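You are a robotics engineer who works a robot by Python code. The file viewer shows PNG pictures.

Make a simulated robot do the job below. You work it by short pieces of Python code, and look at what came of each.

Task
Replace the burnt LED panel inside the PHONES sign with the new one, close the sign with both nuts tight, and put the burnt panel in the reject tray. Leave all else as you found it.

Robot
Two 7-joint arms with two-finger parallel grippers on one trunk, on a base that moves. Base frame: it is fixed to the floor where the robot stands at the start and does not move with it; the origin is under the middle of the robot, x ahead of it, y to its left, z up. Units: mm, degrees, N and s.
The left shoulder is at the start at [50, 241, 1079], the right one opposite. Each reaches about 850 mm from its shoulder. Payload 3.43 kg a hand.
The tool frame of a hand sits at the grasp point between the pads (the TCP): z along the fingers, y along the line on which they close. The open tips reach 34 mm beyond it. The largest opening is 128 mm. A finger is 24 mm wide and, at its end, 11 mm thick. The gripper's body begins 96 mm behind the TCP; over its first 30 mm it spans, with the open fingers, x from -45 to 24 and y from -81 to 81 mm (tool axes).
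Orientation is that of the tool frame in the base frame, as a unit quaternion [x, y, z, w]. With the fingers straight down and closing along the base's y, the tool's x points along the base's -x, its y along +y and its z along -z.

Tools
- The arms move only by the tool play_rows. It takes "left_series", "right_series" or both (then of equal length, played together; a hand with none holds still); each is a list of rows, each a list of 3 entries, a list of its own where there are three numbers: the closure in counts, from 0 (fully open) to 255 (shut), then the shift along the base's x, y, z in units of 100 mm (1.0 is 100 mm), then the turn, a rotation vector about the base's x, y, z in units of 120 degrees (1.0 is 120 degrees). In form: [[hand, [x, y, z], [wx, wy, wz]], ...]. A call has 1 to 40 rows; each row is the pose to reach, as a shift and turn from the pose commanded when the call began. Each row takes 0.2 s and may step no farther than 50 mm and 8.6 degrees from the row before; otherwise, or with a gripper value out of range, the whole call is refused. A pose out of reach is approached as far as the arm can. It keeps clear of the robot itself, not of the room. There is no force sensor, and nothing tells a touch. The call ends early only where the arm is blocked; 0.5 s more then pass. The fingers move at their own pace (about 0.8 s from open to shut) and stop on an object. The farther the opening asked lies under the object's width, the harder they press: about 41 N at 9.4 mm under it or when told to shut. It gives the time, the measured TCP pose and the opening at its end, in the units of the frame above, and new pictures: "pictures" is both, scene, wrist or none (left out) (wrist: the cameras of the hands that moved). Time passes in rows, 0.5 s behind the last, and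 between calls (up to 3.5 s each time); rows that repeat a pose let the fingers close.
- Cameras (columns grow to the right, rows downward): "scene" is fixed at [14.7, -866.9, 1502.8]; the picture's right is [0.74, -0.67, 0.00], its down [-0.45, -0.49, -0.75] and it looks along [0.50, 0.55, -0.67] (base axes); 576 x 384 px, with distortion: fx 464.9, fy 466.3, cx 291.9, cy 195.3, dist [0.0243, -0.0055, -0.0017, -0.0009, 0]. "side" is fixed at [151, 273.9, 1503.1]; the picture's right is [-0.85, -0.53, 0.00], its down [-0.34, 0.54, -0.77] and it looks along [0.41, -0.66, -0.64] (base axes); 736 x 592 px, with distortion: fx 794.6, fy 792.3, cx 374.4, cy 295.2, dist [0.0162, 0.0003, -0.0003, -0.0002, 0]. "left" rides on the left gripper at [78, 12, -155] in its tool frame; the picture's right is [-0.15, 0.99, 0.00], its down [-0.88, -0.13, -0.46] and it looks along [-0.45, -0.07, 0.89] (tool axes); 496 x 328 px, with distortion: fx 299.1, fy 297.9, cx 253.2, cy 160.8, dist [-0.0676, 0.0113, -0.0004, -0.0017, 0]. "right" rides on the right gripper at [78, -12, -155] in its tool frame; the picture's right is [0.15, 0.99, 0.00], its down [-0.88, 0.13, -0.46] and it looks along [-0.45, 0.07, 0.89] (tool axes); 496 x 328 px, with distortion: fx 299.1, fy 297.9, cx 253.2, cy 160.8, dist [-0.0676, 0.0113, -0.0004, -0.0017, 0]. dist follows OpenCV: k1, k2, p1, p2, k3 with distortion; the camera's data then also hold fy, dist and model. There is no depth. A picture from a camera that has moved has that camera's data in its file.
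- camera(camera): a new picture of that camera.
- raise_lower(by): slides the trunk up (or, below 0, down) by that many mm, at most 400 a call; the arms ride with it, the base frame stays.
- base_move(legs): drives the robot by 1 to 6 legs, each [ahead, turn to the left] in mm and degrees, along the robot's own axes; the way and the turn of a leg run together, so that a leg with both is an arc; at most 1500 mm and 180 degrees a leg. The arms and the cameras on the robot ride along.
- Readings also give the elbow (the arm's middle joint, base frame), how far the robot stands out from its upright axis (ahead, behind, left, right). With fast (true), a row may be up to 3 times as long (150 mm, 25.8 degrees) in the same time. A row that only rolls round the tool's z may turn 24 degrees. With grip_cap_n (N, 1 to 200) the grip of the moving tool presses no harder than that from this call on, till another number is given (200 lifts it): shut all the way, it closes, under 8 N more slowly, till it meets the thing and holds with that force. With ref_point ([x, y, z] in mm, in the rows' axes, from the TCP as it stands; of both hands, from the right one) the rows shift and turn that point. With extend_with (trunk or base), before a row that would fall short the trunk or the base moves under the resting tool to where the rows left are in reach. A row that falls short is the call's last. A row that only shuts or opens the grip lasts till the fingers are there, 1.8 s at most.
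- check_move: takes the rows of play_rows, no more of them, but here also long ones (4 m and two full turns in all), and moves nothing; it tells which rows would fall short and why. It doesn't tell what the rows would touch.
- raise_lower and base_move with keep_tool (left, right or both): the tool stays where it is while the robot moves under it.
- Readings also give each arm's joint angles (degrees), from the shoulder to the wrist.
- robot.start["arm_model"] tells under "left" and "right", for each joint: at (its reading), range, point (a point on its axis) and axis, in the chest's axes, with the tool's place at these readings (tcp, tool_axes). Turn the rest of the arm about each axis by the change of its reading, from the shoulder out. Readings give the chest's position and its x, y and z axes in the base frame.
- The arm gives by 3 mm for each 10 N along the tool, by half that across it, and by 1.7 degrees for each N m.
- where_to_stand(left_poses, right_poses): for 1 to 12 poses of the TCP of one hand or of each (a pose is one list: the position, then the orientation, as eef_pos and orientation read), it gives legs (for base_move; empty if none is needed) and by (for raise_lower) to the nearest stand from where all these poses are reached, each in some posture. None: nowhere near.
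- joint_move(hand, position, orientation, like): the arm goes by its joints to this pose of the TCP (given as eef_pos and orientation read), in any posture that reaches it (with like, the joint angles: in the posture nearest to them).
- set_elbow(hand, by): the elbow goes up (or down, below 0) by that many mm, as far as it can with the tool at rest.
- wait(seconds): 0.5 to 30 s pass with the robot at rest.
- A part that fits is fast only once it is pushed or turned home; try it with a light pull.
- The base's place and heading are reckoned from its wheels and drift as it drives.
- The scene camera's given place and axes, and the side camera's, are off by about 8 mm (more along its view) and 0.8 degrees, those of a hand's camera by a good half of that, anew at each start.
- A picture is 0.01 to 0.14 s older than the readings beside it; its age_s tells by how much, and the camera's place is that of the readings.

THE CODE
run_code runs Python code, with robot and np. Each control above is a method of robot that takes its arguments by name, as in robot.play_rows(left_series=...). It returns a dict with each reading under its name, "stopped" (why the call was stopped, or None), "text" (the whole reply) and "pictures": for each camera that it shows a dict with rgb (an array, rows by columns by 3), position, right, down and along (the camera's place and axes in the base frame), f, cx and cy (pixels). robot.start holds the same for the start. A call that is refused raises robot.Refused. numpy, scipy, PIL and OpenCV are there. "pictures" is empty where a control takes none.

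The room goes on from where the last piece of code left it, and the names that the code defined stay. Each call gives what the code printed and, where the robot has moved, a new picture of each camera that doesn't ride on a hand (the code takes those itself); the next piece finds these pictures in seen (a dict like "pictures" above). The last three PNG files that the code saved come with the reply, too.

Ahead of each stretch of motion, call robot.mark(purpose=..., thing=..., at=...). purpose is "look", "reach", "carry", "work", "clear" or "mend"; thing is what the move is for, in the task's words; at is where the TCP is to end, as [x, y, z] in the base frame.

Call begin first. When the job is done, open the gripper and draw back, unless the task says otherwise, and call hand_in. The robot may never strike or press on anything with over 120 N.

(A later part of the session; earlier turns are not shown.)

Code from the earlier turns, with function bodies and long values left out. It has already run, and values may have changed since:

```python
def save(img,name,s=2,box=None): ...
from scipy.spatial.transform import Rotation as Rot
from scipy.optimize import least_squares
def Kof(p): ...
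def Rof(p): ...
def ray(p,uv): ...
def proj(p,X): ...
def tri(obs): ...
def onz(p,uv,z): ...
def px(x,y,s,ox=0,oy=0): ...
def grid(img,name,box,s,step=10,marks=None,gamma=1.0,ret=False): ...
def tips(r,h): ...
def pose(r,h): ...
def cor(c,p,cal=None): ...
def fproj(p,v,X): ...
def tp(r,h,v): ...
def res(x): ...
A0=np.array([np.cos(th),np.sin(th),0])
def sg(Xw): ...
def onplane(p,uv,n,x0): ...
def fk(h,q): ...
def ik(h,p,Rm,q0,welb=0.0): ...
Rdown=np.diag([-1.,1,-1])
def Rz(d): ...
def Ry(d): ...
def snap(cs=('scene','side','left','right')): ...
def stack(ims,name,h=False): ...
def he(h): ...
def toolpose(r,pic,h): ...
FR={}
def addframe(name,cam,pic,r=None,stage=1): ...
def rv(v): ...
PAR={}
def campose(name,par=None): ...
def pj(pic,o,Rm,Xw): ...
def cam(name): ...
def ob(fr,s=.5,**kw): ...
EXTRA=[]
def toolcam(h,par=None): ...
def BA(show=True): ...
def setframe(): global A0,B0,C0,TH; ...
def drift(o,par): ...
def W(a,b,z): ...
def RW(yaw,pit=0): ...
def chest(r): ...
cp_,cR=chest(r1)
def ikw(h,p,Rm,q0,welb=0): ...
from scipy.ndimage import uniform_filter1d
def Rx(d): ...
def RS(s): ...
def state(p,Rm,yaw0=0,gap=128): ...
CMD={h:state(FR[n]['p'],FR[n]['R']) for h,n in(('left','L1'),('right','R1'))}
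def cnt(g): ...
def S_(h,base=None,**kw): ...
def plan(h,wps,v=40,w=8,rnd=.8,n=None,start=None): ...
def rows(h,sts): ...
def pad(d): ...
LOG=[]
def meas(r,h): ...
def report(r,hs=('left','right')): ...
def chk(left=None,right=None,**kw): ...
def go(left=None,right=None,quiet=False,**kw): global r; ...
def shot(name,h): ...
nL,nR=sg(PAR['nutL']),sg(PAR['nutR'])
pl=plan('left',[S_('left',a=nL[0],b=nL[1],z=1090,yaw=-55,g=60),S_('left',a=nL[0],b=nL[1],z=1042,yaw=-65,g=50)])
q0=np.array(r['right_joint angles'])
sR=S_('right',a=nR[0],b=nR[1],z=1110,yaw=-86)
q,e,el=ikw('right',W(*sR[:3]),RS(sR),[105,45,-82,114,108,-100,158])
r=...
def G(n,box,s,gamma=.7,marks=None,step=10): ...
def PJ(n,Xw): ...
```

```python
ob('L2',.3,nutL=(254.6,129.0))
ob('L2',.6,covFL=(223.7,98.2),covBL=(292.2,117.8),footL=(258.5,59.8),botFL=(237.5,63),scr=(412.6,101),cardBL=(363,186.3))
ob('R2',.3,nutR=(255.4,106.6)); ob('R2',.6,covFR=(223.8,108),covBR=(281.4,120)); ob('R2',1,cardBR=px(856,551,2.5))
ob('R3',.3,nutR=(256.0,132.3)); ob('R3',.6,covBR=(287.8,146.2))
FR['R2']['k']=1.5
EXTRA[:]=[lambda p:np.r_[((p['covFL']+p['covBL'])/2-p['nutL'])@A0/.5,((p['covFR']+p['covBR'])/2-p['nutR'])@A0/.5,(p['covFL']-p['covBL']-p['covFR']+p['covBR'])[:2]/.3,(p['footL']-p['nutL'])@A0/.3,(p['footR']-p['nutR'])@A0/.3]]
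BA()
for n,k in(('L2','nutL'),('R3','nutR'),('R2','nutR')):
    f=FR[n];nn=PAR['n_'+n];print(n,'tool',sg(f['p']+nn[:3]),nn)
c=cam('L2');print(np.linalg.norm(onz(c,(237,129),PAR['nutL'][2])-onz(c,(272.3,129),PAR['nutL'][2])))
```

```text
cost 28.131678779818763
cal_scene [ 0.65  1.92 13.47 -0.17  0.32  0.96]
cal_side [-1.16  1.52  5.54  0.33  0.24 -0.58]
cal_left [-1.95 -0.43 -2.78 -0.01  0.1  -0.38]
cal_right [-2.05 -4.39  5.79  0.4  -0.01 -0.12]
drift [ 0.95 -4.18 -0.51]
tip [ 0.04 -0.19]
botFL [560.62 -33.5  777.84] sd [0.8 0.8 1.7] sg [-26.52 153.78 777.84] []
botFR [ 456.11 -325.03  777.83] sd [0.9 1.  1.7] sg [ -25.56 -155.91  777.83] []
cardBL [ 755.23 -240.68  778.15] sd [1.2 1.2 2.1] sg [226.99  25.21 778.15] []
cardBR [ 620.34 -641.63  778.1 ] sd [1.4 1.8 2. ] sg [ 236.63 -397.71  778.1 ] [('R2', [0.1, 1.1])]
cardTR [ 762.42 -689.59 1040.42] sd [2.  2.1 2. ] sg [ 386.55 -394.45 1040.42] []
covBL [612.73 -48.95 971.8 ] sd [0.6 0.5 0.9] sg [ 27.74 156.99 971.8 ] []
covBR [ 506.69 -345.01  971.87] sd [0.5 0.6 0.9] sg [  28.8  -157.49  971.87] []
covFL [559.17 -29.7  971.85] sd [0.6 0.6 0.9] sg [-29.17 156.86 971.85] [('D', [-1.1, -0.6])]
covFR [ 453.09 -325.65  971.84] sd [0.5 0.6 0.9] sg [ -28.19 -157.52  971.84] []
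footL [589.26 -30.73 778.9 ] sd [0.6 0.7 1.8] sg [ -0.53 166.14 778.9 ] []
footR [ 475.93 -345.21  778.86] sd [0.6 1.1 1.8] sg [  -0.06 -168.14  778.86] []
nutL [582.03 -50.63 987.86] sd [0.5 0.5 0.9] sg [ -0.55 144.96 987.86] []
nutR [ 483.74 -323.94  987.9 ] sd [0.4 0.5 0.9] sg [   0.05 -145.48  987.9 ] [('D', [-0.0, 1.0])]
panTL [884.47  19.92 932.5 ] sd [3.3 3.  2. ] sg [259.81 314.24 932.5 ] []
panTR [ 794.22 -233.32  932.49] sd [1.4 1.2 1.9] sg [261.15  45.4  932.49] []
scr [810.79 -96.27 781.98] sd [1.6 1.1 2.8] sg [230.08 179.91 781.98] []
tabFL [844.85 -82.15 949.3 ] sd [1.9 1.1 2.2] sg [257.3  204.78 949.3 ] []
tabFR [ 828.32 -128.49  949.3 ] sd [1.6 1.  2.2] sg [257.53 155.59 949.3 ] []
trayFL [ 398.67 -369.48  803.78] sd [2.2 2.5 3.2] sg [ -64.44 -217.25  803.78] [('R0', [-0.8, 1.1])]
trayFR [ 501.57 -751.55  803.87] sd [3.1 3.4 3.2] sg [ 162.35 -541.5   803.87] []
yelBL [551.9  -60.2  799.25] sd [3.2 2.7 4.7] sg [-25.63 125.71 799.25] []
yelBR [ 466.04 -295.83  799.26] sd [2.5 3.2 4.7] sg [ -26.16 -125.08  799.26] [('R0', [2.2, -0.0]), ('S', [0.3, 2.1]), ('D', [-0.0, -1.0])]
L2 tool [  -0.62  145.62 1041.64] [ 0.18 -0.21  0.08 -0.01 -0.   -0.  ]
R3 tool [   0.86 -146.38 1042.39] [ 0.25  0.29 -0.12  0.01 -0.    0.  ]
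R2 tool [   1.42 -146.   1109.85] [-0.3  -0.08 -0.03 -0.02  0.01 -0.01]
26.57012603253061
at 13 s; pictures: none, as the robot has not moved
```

```python
from scipy.ndimage import map_coordinates
def nutfit(n,c0,z,show=False):
    img=FR[n]['pic']['rgb'].astype(float);Y=(img[...,0]+img[...,1])/2-0.0*img[...,2];Y=img[...,1]
    c=np.array(c0[:2],float)
    for it in range(3):
        an=np.radians(np.arange(0,360,3));rs=np.arange(10.5,15.5,.05);rad=[]
        for t in an:
            pts_=np.array([W(c[0]+x*np.cos(t),c[1]+x*np.sin(t),z) for x in rs]);uv=PJ(n,pts_)
            v=map_coordinates(Y,[uv[:,1],uv[:,0]],order=3,prefilter=False);g=-np.gradient(v);rad.append(rs[np.argmax(g)])
        rad=np.array(rad);M=np.c_[np.ones_like(an),np.cos(an),np.sin(an),np.cos(12*an),np.sin(12*an)]
        s=least_squares(lambda x:M@x-rad,[13,0,0,0,0],loss='cauchy',f_scale=.15).x;c+=s[1:3]
    return dict(c=c,r=round(s[0],2),vertex=round(np.degrees(np.arctan2(s[4],s[3]))/12%30,1),amp=round(np.hypot(s[3],s[4]),2),uv=PJ(n,W(*c,z)))
print(nutfit('L2',(0,145),987.9));print(nutfit('R3',(0,-145),987.9));print(nutfit('R2',(0,-145),987.9))
t=[S_('left',yaw=-65+22*i,dz=.3*i) for i in range(1,15)];u=[S_('right',yaw=-86+22*i,dz=.3*i) for i in range(1,15)]
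chk(left=t,right=u)
try: chk(left=t,right=u,fast=True)
except Exception as e: print(e)
```

```text
{'c': array([ -0.52, 144.85]), 'r': np.float64(12.81), 'vertex': np.float64(5.4), 'amp': np.float64(0.18), 'uv': array([254.58, 129.21])}
{'c': array([  -0.05, -145.64]), 'r': np.float64(13.12), 'vertex': np.float64(6.1), 'amp': np.float64(0.14), 'uv': array([255.89, 132.44])}
{'c': array([   0.16, -145.49]), 'r': np.float64(13.12), 'vertex': np.float64(5.2), 'amp': np.float64(0.13), 'uv': array([255.45, 106.78])}
every row is in reach
every row is in reach
at 13 s; pictures: scene, side
```

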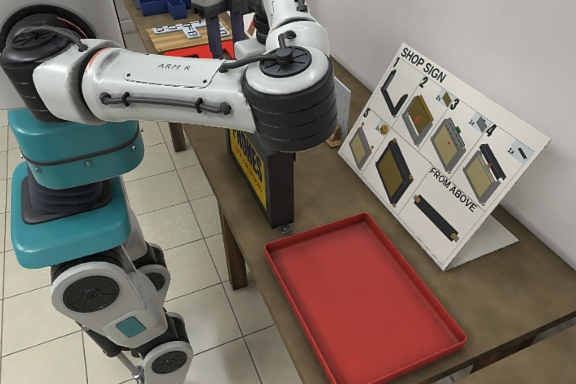

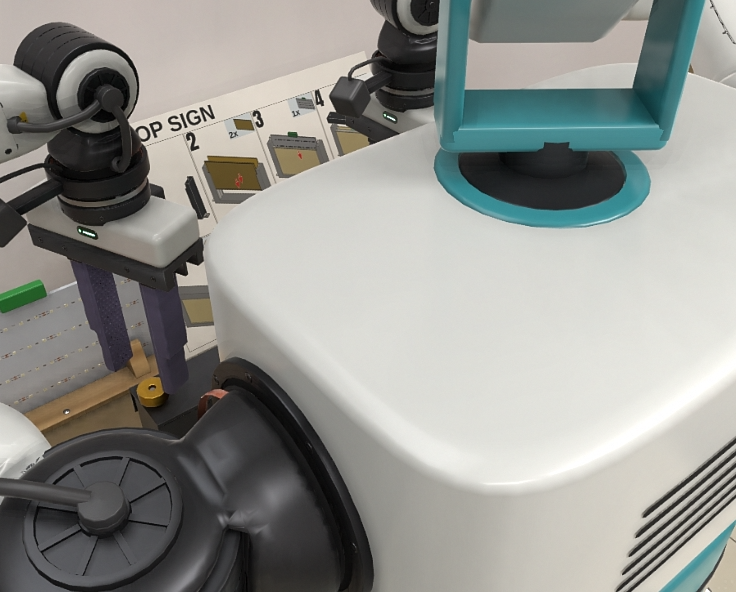

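```python
NL=np.array([0.0,144.5]);NR=np.array([-0.6,-144.6])
robot.mark(purpose='reach',thing='both nuts',at=W(*NR,1009).tolist())
go(left=plan('left',[S_('left',a=NL[0],b=NL[1],z=1009,yaw=-69.5,g=42)],v=14),right=plan('right',[S_('right',a=NR[0],b=NR[1],z=1009,yaw=-69.5,g=42)],v=14))
def both(tag,box=(195,105,315,185),s=9):
    shot('L'+tag,'left');shot('R'+tag,'right')
    stack([G('L'+tag,box,s),G('R'+tag,box,s)],'c.png')
def intool(n,k,z=987.9):
    f=FR[n];nf=nutfit(n,k,z);return nf,f['R'].T@(W(*nf['c'],z)-f['p'])
both('4')
print(intool('L4',(0,145)),intool('R4',(0,-145)),sep='\n')
grid(seen['side']['rgb'],'a.png',(90,330,210,430),9) if False else grid(robot.camera(camera='side')['pictures']['side']['rgb'],'a.png',(90,330,210,430),9,gamma=.7)
```

```text
t 14.2 stopped None chest z 1220.0
left cmd [   0.   144.5 1009.   -69.5    0.     0.    42. ] err [ 0.66  0.83  1.1  -0.28  0.06  0.15] gap 42.9 
   q [94.1, 36.5, -89.3, 119.5, -85.6, 91.3, -167.0] elbow [ -58.  439. 1238.]
right cmd [  -0.6 -144.6 1009.   -69.5    0.     0.    42. ] err [ 0.84  0.82  2.1   0.05 -0.2   0.16] gap 42.6 
   q [93.7, 48.7, -88.8, 124.0, 94.1, -91.8, 145.0] elbow [ -97. -432. 1232.]
({'c': array([ -0.99, 143.86]), 'r': np.float64(12.89), 'vertex': np.float64(6.5), 'amp': np.float64(0.17), 'uv': array([253.35, 146.78])}, array([-0.82, -1.26, 21.85]))
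({'c': array([   1.49, -145.5 ]), 'r': np.float64(13.17), 'vertex': np.float64(6.1), 'amp': np.float64(0.17), 'uv': array([258.39, 154.44])}, array([-1.48,  0.99, 23.33]))
at 14 s; pictures: scene, side, c.png, a.png
```

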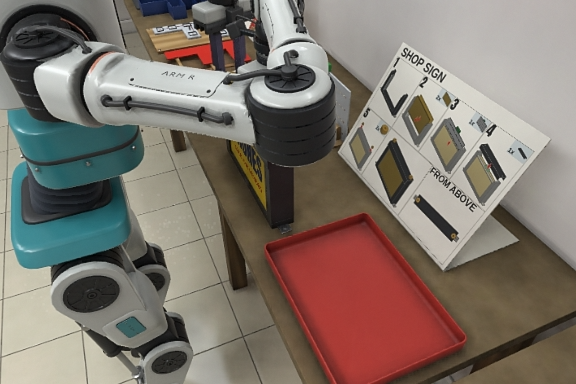

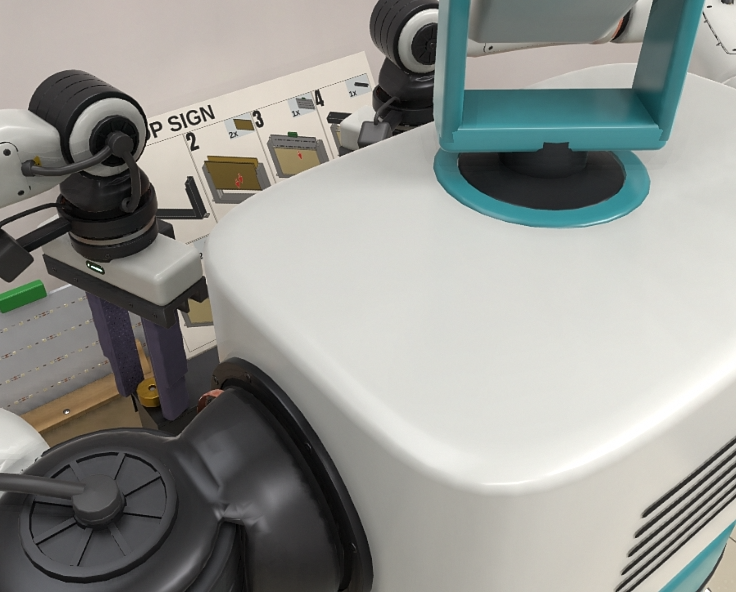

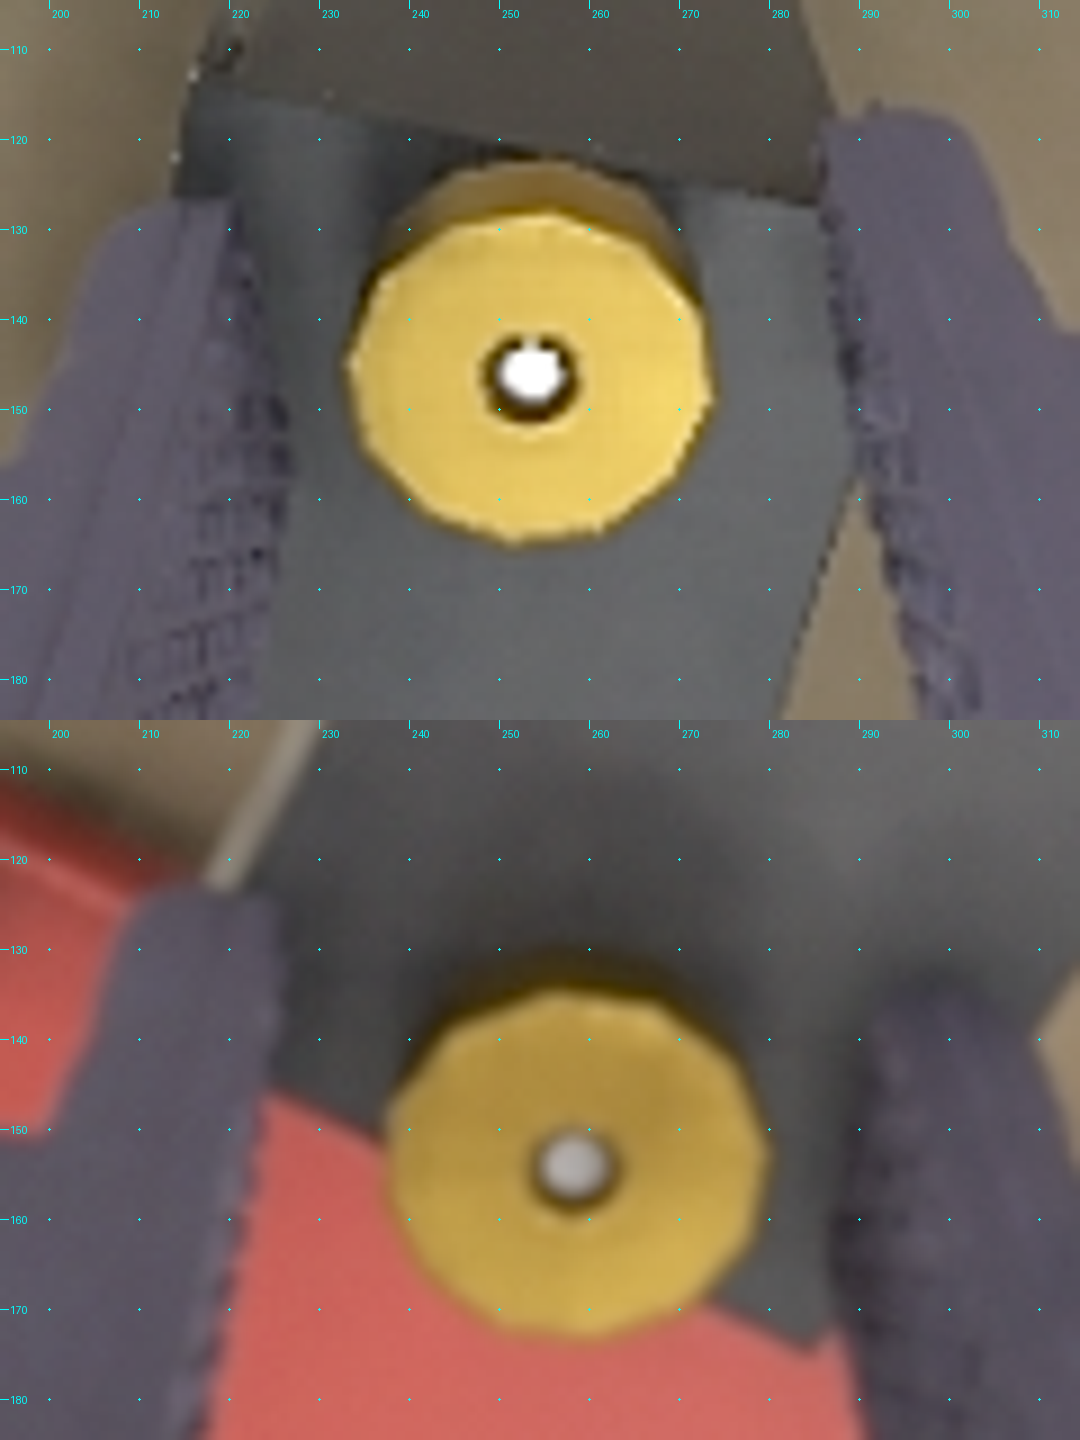

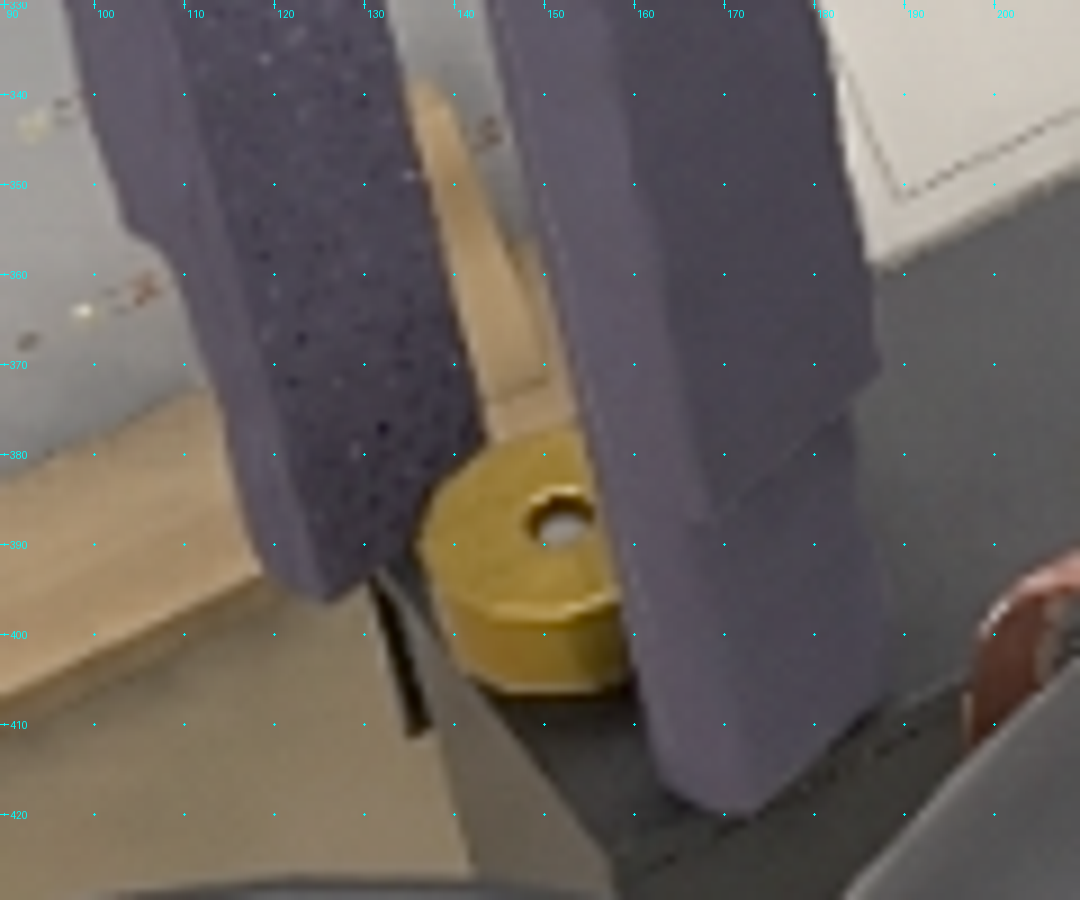

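```python
NL=np.array([-0.7,143.9]);NR=np.array([0.2,-144.8])
robot.mark(purpose='work',thing='both nuts (unscrew)',at=W(*NR,1011).tolist())
sl=S_('left',a=NL[0],b=NL[1],g=33);sr=S_('right',a=NR[0],b=NR[1],g=33)
go(left=[sl,S_('left',sl,g=12)],right=[sr,S_('right',sr,g=12)])
shot('L5','left');shot('R5','right')
def turn(h,ang,dz,n=None,first=8,start=None):
    s0=CMD[h] if start is None else start
    n=n or int(np.ceil(abs(ang)/21))+1
    w=np.ones(n);w[0]=.45;w[-1]=.55;f=np.cumsum(w)/w.sum()
    return [S_(h,s0,dyaw=ang*x,dz=dz*x) for x in f]
if r['left_finger_gap']<28 and r['right_finger_gap']<28:
    go(left=turn('left',150,1.0),right=turn('right',150,1.0))
both('6')
for n,k in(('L5',(0,145)),('R5',(0,-145)),('L6',(0,145)),('R6',(0,-145))): print(n,intool(n,k))
grid(robot.camera(camera='side')['pictures']['side']['rgb'],'a.png',(90,330,210,430),9,gamma=.7)
```

```text
t 15.2 stopped None chest z 1220.0
left cmd [  -0.7  143.9 1009.   -69.5    0.     0.    12. ] err [-0.06  1.55  1.4  -0.28 -0.1   0.21] gap 25.0 
   q [94.1, 36.5, -89.3, 119.8, -85.6, 91.3, -166.6] elbow [ -58.  439. 1238.]
right cmd [   0.2 -144.8 1009.   -69.5    0.     0.    12. ] err [ 0.78  0.44  0.2   0.29  0.   -0.  ] gap 25.0 
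   q [93.6, 48.6, -88.7, 123.7, 94.2, -91.9, 144.6] elbow [ -97. -432. 1232.]
t 17.4 stopped None chest z 1224.0
left cmd [  -0.7  143.9 1010.    80.5    0.     0.    12. ] err [ 0.24  2.19 -0.2  -0.09  0.   -0.  ] gap 25.0 
   q [96.7, 36.7, -92.9, 119.8, -84.7, 88.3, -16.7] elbow [ -58.  441. 1250.]
right cmd [   0.2 -144.8 1010.    80.5    0.     0.    12. ] err [-0.65  0.88 -0.2   0.07  0.09  0.07] gap 25.0 
   q [90.1, 48.3, -85.7, 123.7, 92.6, -93.6, -5.0] elbow [ -90. -430. 1228.]
L5 ({'c': array([ -1.24, 143.96]), 'r': np.float64(12.88), 'vertex': np.float64(5.2), 'amp': np.float64(0.16), 'uv': array([255.2 , 146.51])}, array([-0.87, -0.04, 22.01]))
R5 ({'c': array([   1.27, -144.67]), 'r': np.float64(12.95), 'vertex': np.float64(3.8), 'amp': np.float64(0.11), 'uv': array([257.7 , 153.33])}, array([-0.01,  0.3 , 21.7 ]))
L6 ({'c': array([ -0.91, 147.3 ]), 'r': np.float64(12.85), 'vertex': np.float64(6.5), 'amp': np.float64(0.16), 'uv': array([255.59, 146.42])}, array([-0.98,  0.21, 22.32]))
R6 ({'c': array([  -1.14, -142.98]), 'r': np.float64(12.99), 'vertex': np.float64(6.0), 'amp': np.float64(0.13), 'uv': array([257.81, 153.82])}, array([-0.73,  0.49, 22.52]))
at 17 s; pictures: scene, side, c.png, a.png
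```

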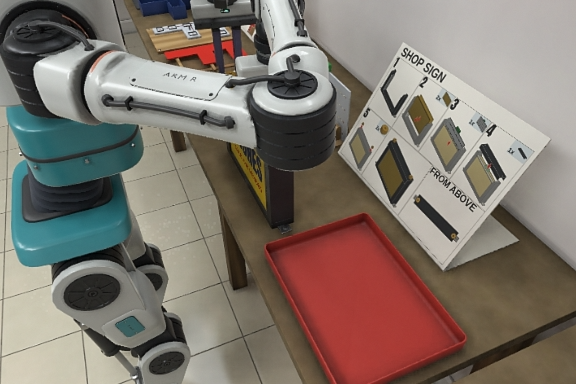

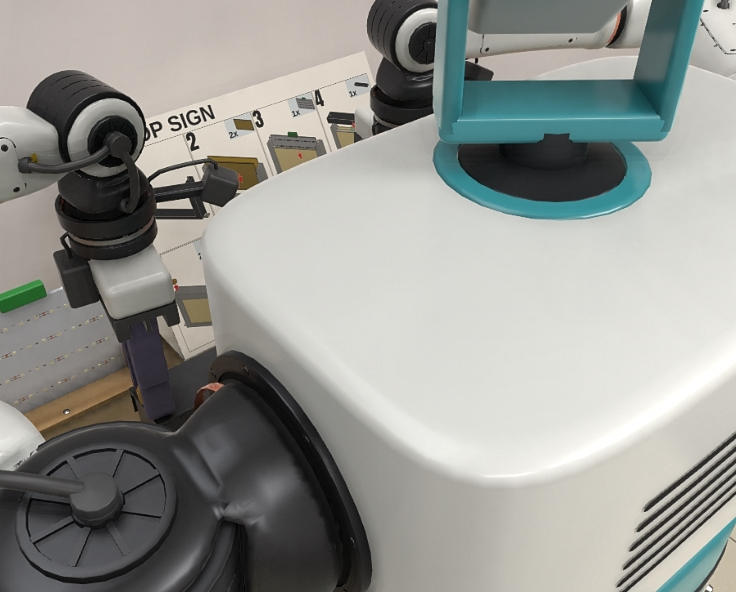

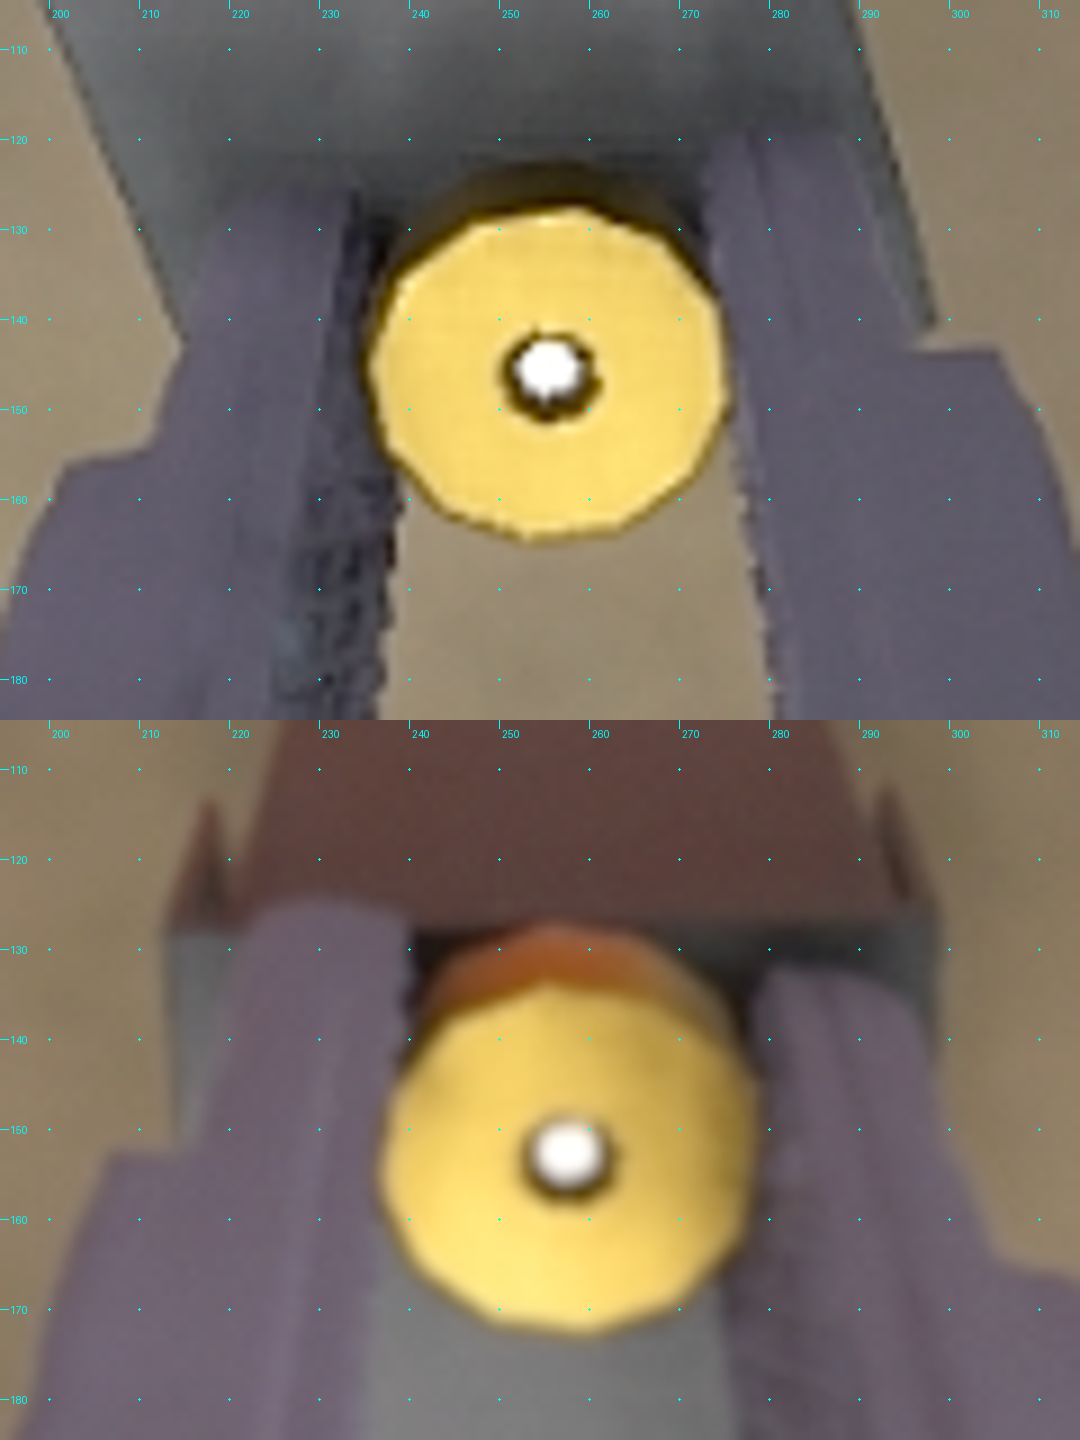

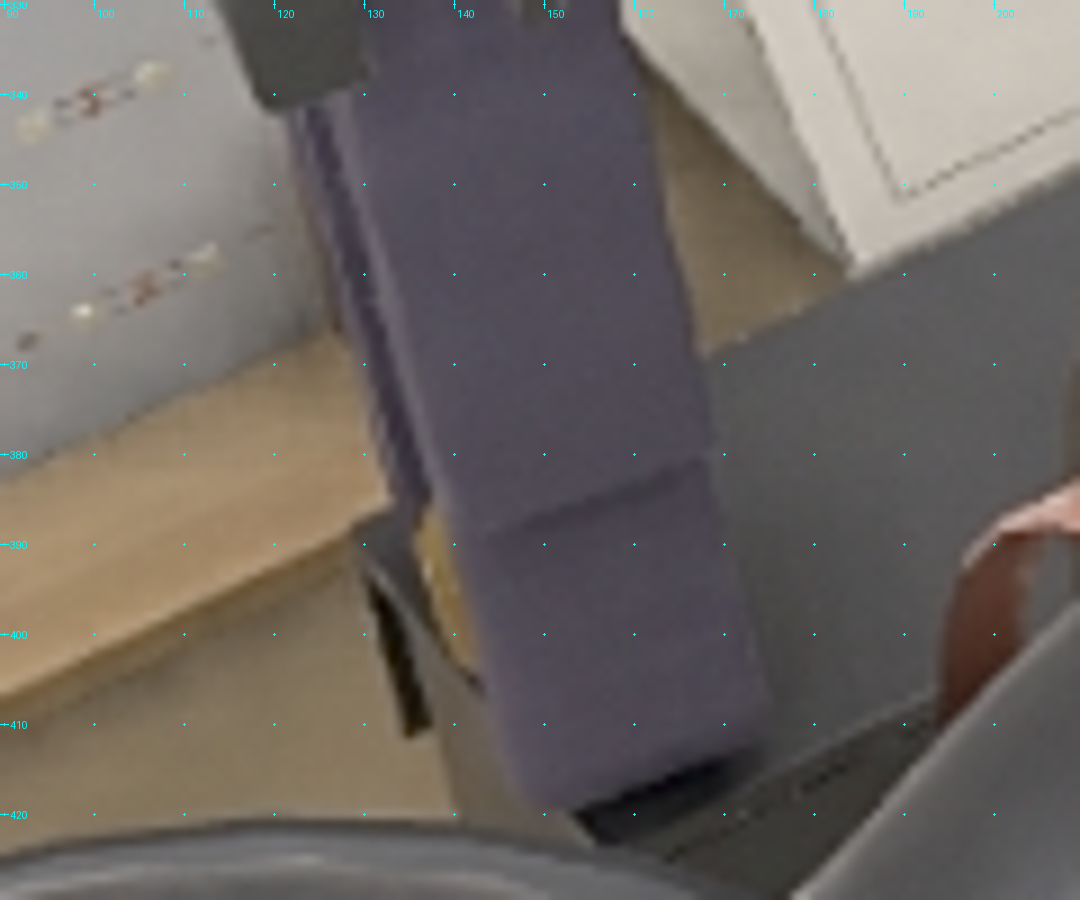

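```python
go(left=turn('left',150,1.0),right=turn('right',150,1.0))
both('7')
for n,k in(('L7',(0,145)),('R7',(0,-145))): print(n,intool(n,k))
def stud(n,c):
    img=FR[n]['pic']['rgb'].astype(float);u0,v0=int(round(c[0])),int(round(c[1]))
    sub=img[v0-8:v0+9,u0-8:u0+9];yy,xx=np.mgrid[v0-8:v0+9,u0-8:u0+9]
    wv=np.clip(sub[...,2]-0.62*sub[...,0],0,None)*((xx-c[0])**2+(yy-c[1])**2<42)
    return np.array([(wv*xx).sum(),(wv*yy).sum()])/wv.sum()-c
for n in('L4','L5','L6','L7','R4','R5','R6','R7'):
    nf=nutfit(n,(0,145 if n[0]=='L' else -145),987.9);print(n,nf['uv'],stud(n,nf['uv']))
grid(robot.camera(camera='side')['pictures']['side']['rgb'],'a.png',(90,330,210,430),9,gamma=.7)
```

```text
t 19.6 stopped None chest z 1221.7
left cmd [  -0.7  143.9 1011.   230.5    0.     0.    12. ] err [-0.1   1.64 -0.8   0.14 -0.12  0.23] gap 25.0 
   q [101.0, 36.3, -97.2, 119.9, -82.8, 85.2, 133.3] elbow [ -57.  438. 1270.]
right cmd [   0.2 -144.8 1011.   230.5    0.     0.    12. ] err [-1.   -0.21  0.    0.14  0.37 -0.26] gap 25.0 
   q [89.3, 48.2, -84.4, 123.5, 92.8, -94.8, -155.1] elbow [ -94. -427. 1223.]
L7 ({'c': array([ -2.36, 144.37]), 'r': np.float64(13.05), 'vertex': np.float64(6.5), 'amp': np.float64(0.15), 'uv': array([255.39, 146.86])}, array([-1.01,  0.07, 21.73]))
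R7 ({'c': array([  -1.03, -146.77]), 'r': np.float64(13.34), 'vertex': np.float64(5.3), 'amp': np.float64(0.14), 'uv': array([257.15, 153.78])}, array([-1.19,  0.15, 23.43]))
L4 [253.35 146.78] [ 0.26 -0.82]
L5 [255.2  146.51] [ 0.29 -0.88]
L6 [255.59 146.42] [-0.14 -0.89]
L7 [255.39 146.86] [ 0.17 -1.65]
R4 [258.39 154.44] [-0.18 -0.39]
R5 [257.7  153.33] [-0.31 -0.37]
R6 [257.81 153.82] [-0.17 -1.12]
R7 [257.15 153.78] [ 0.29 -1.13]
at 20 s; pictures: scene, side, c.png, a.png
```

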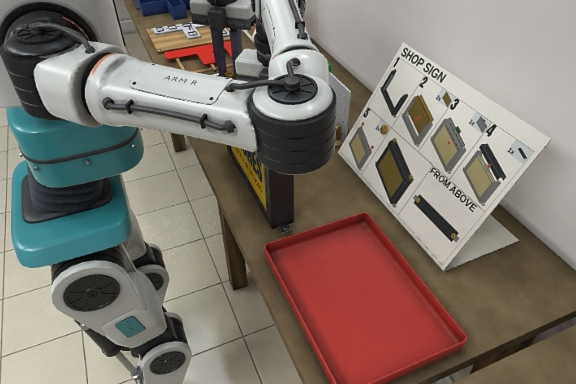

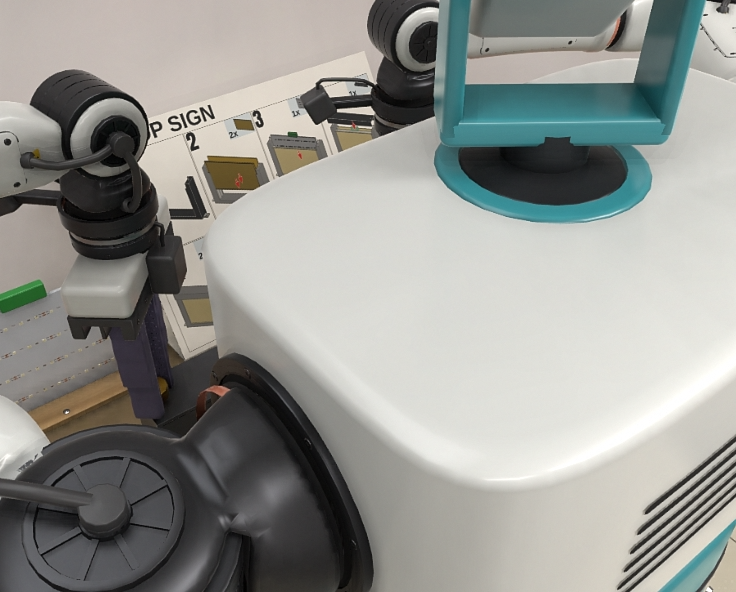

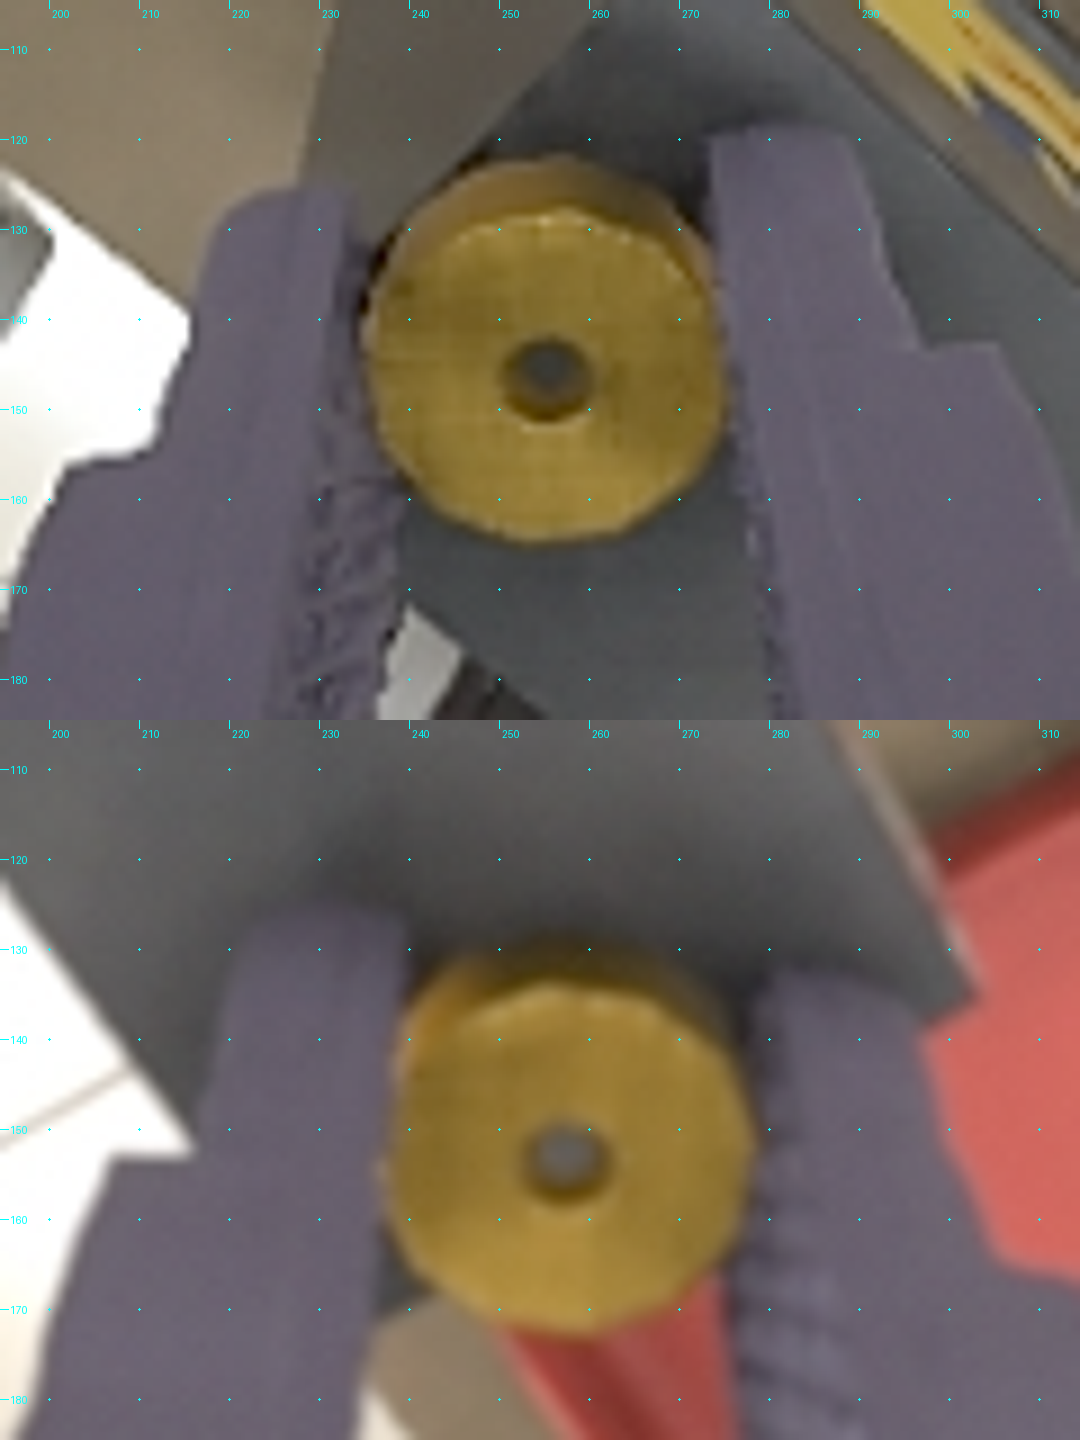

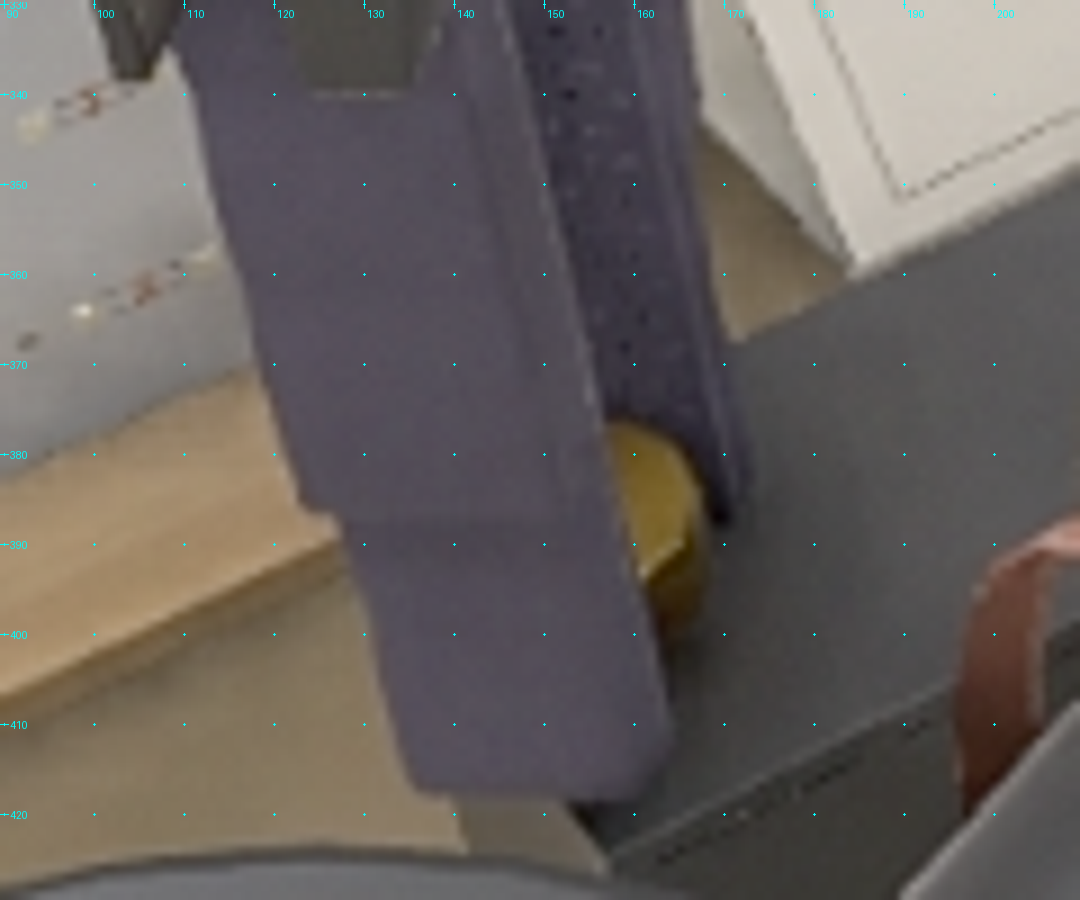

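```python
go(left=[S_('left',dz=2),S_('left',dz=4)],right=[S_('right',dz=2),S_('right',dz=4)])
both('8')
for n in('L8','R8'):
    nf=nutfit(n,(0,145 if n[0]=='L' else -145),FR[n]['p'][2]-21.3);print(n,nf,stud(n,nf['uv']),sg(FR[n]['p']))
grid(robot.camera(camera='side')['pictures']['side']['rgb'],'a.png',(90,330,210,430),9,gamma=.7)
```

```text
t 20.2 stopped None chest z 1222.6
left cmd [  -0.7  143.9 1015.   230.5    0.     0.    12. ] err [-0.1   1.64 -4.8  -0.   -0.03  0.16] gap 25.0 
   q [101.1, 36.3, -97.1, 120.1, -82.7, 85.2, 133.3] elbow [ -57.  438. 1270.]
right cmd [   0.2 -144.8 1015.   230.5    0.     0.    12. ] err [-0.97 -0.3  -4.    0.25  0.51 -0.08] gap 25.0 
   q [89.4, 48.4, -84.2, 123.8, 92.9, -94.8, -155.1] elbow [ -95. -429. 1221.]
L8 {'c': array([ -2.28, 144.44]), 'r': np.float64(13.02), 'vertex': np.float64(6.3), 'amp': np.float64(0.15), 'uv': array([255.39, 146.87])} [ 0.06 -1.63] [  -1.85  145.07 1009.64]
R8 {'c': array([  -0.37, -146.03]), 'r': np.float64(13.16), 'vertex': np.float64(4.7), 'amp': np.float64(0.16), 'uv': array([257.15, 153.76])} [ 0.4  -1.22] [  -0.06 -145.88 1011.37]
at 20 s; pictures: scene, side, c.png, a.png
```

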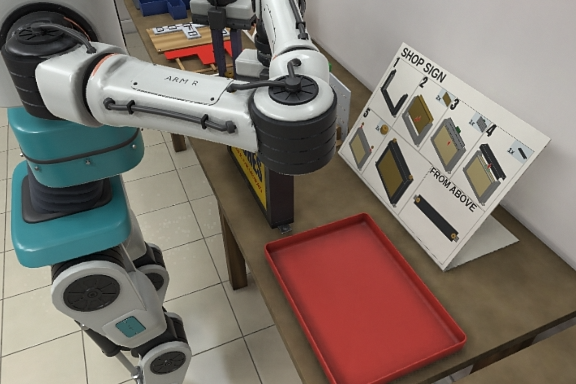

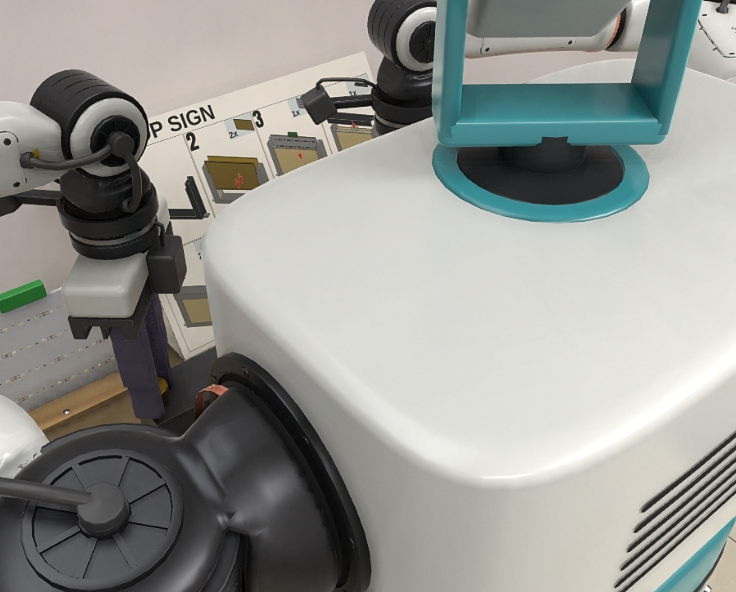

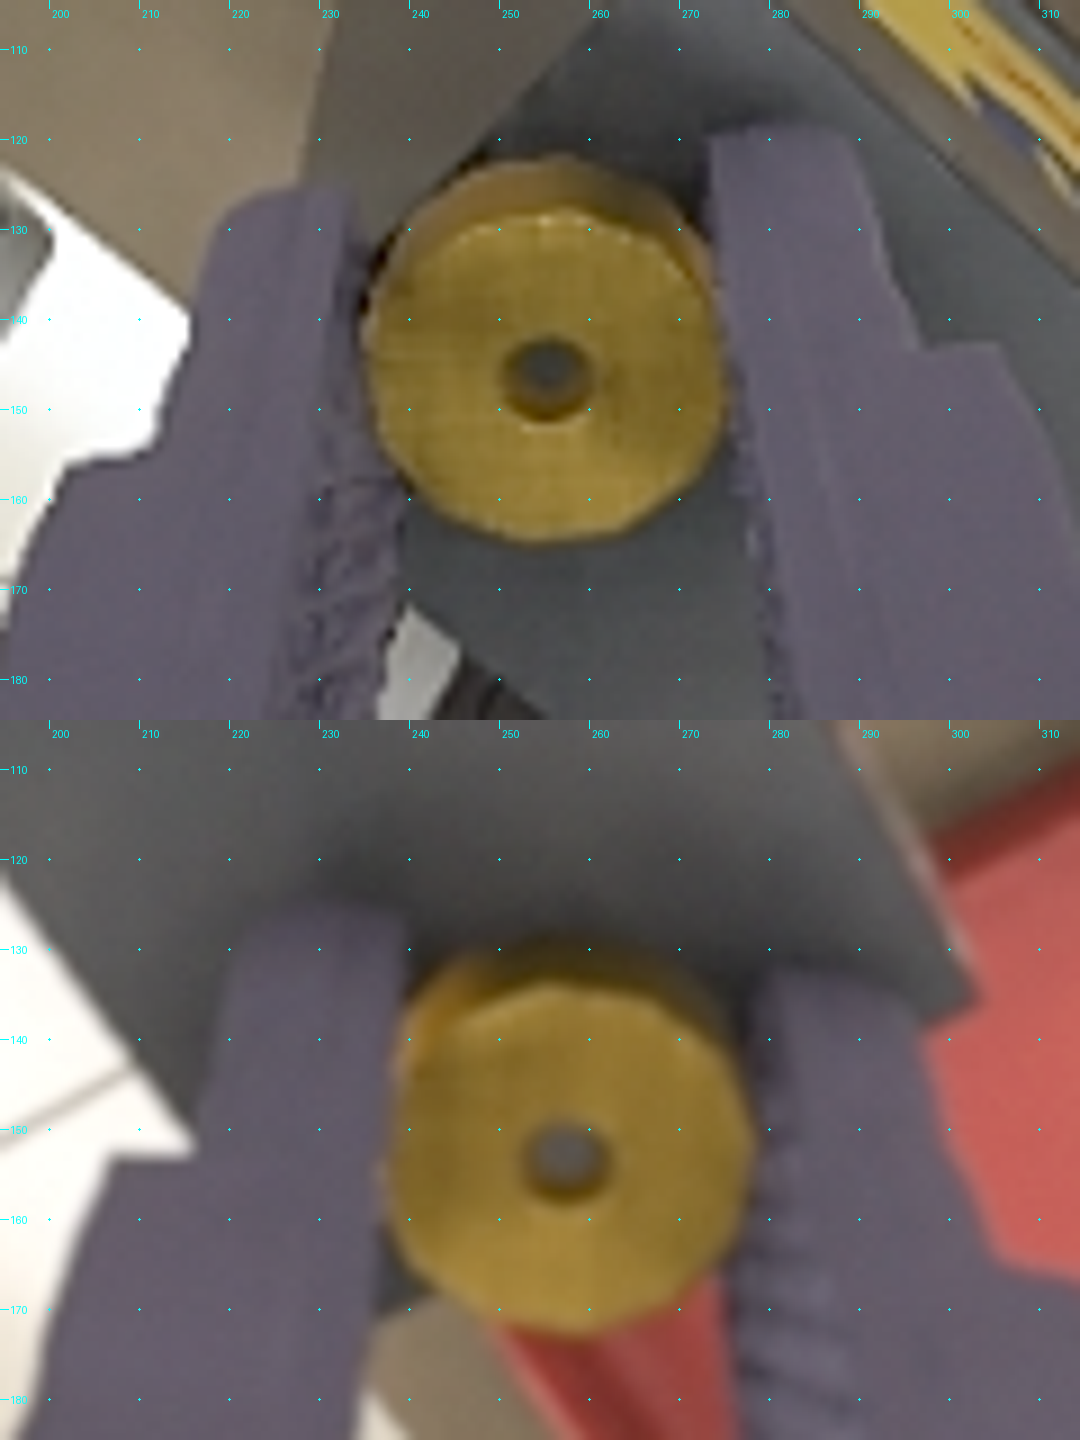

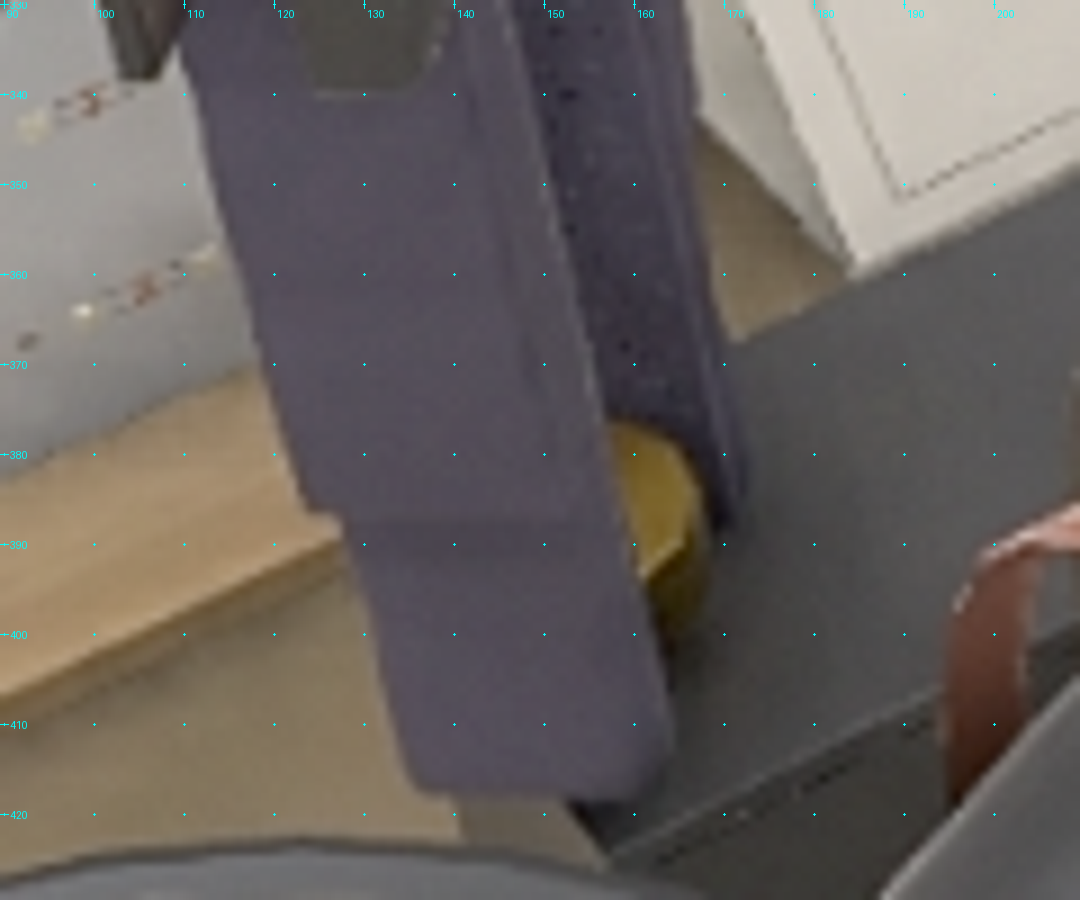

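```python
def stroke(z0,ang,dz,back,zl=None):
    d={}
    for h in('left','right'):
        s=S_(h,z=z0);o=S_(h,s,g=38);bk=turn(h,back,0,start=o);c=S_(h,bk[-1],g=12)
        d[h]=[s,o]+bk+[c]+turn(h,ang,dz,start=c)
    return d
d=stroke(1010.2,300,4.0,-300);print(len(d['left']))
go(**d)
both('9')
for n in('L9','R9'):
    nf=nutfit(n,(0,145 if n[0]=='L' else -145),FR[n]['p'][2]-21.3);print(n,nf,stud(n,nf['uv']),sg(FR[n]['p']))
grid(robot.camera(camera='side')['pictures']['side']['rgb'],'a.png',(90,330,210,430),9,gamma=.7)
```

```text
35
t 28.6 stopped None chest z 1224.8
left cmd [  -0.7  143.9 1014.2  230.5    0.     0.    12. ] err [-0.04  0.6  -0.8  -0.11  0.32  0.06] gap 25.0 
   q [100.7, 36.3, -97.0, 119.7, -82.5, 85.3, 132.8] elbow [ -60.  437. 1272.]
right cmd [   0.2 -144.8 1014.2  230.5    0.     0.    12. ] err [-0.82 -0.14 -3.1   0.25  0.35 -0.11] gap 25.0 
   q [87.3, 48.3, -82.4, 123.7, 91.9, -95.8, -155.2] elbow [ -96. -430. 1218.]
L9 {'c': array([ -1.68, 145.04]), 'r': np.float64(13.04), 'vertex': np.float64(5.9), 'amp': np.float64(0.16), 'uv': array([255.22, 145.65])} [ 0.02 -1.87] [  -1.67  145.05 1011.58]
R9 {'c': array([  -0.98, -146.35]), 'r': np.float64(13.2), 'vertex': np.float64(4.1), 'amp': np.float64(0.15), 'uv': array([257.14, 154.58])} [ 0.39 -1.67] [  -0.43 -145.73 1011.14]
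at 29 s; pictures: scene, side, c.png, a.png
```

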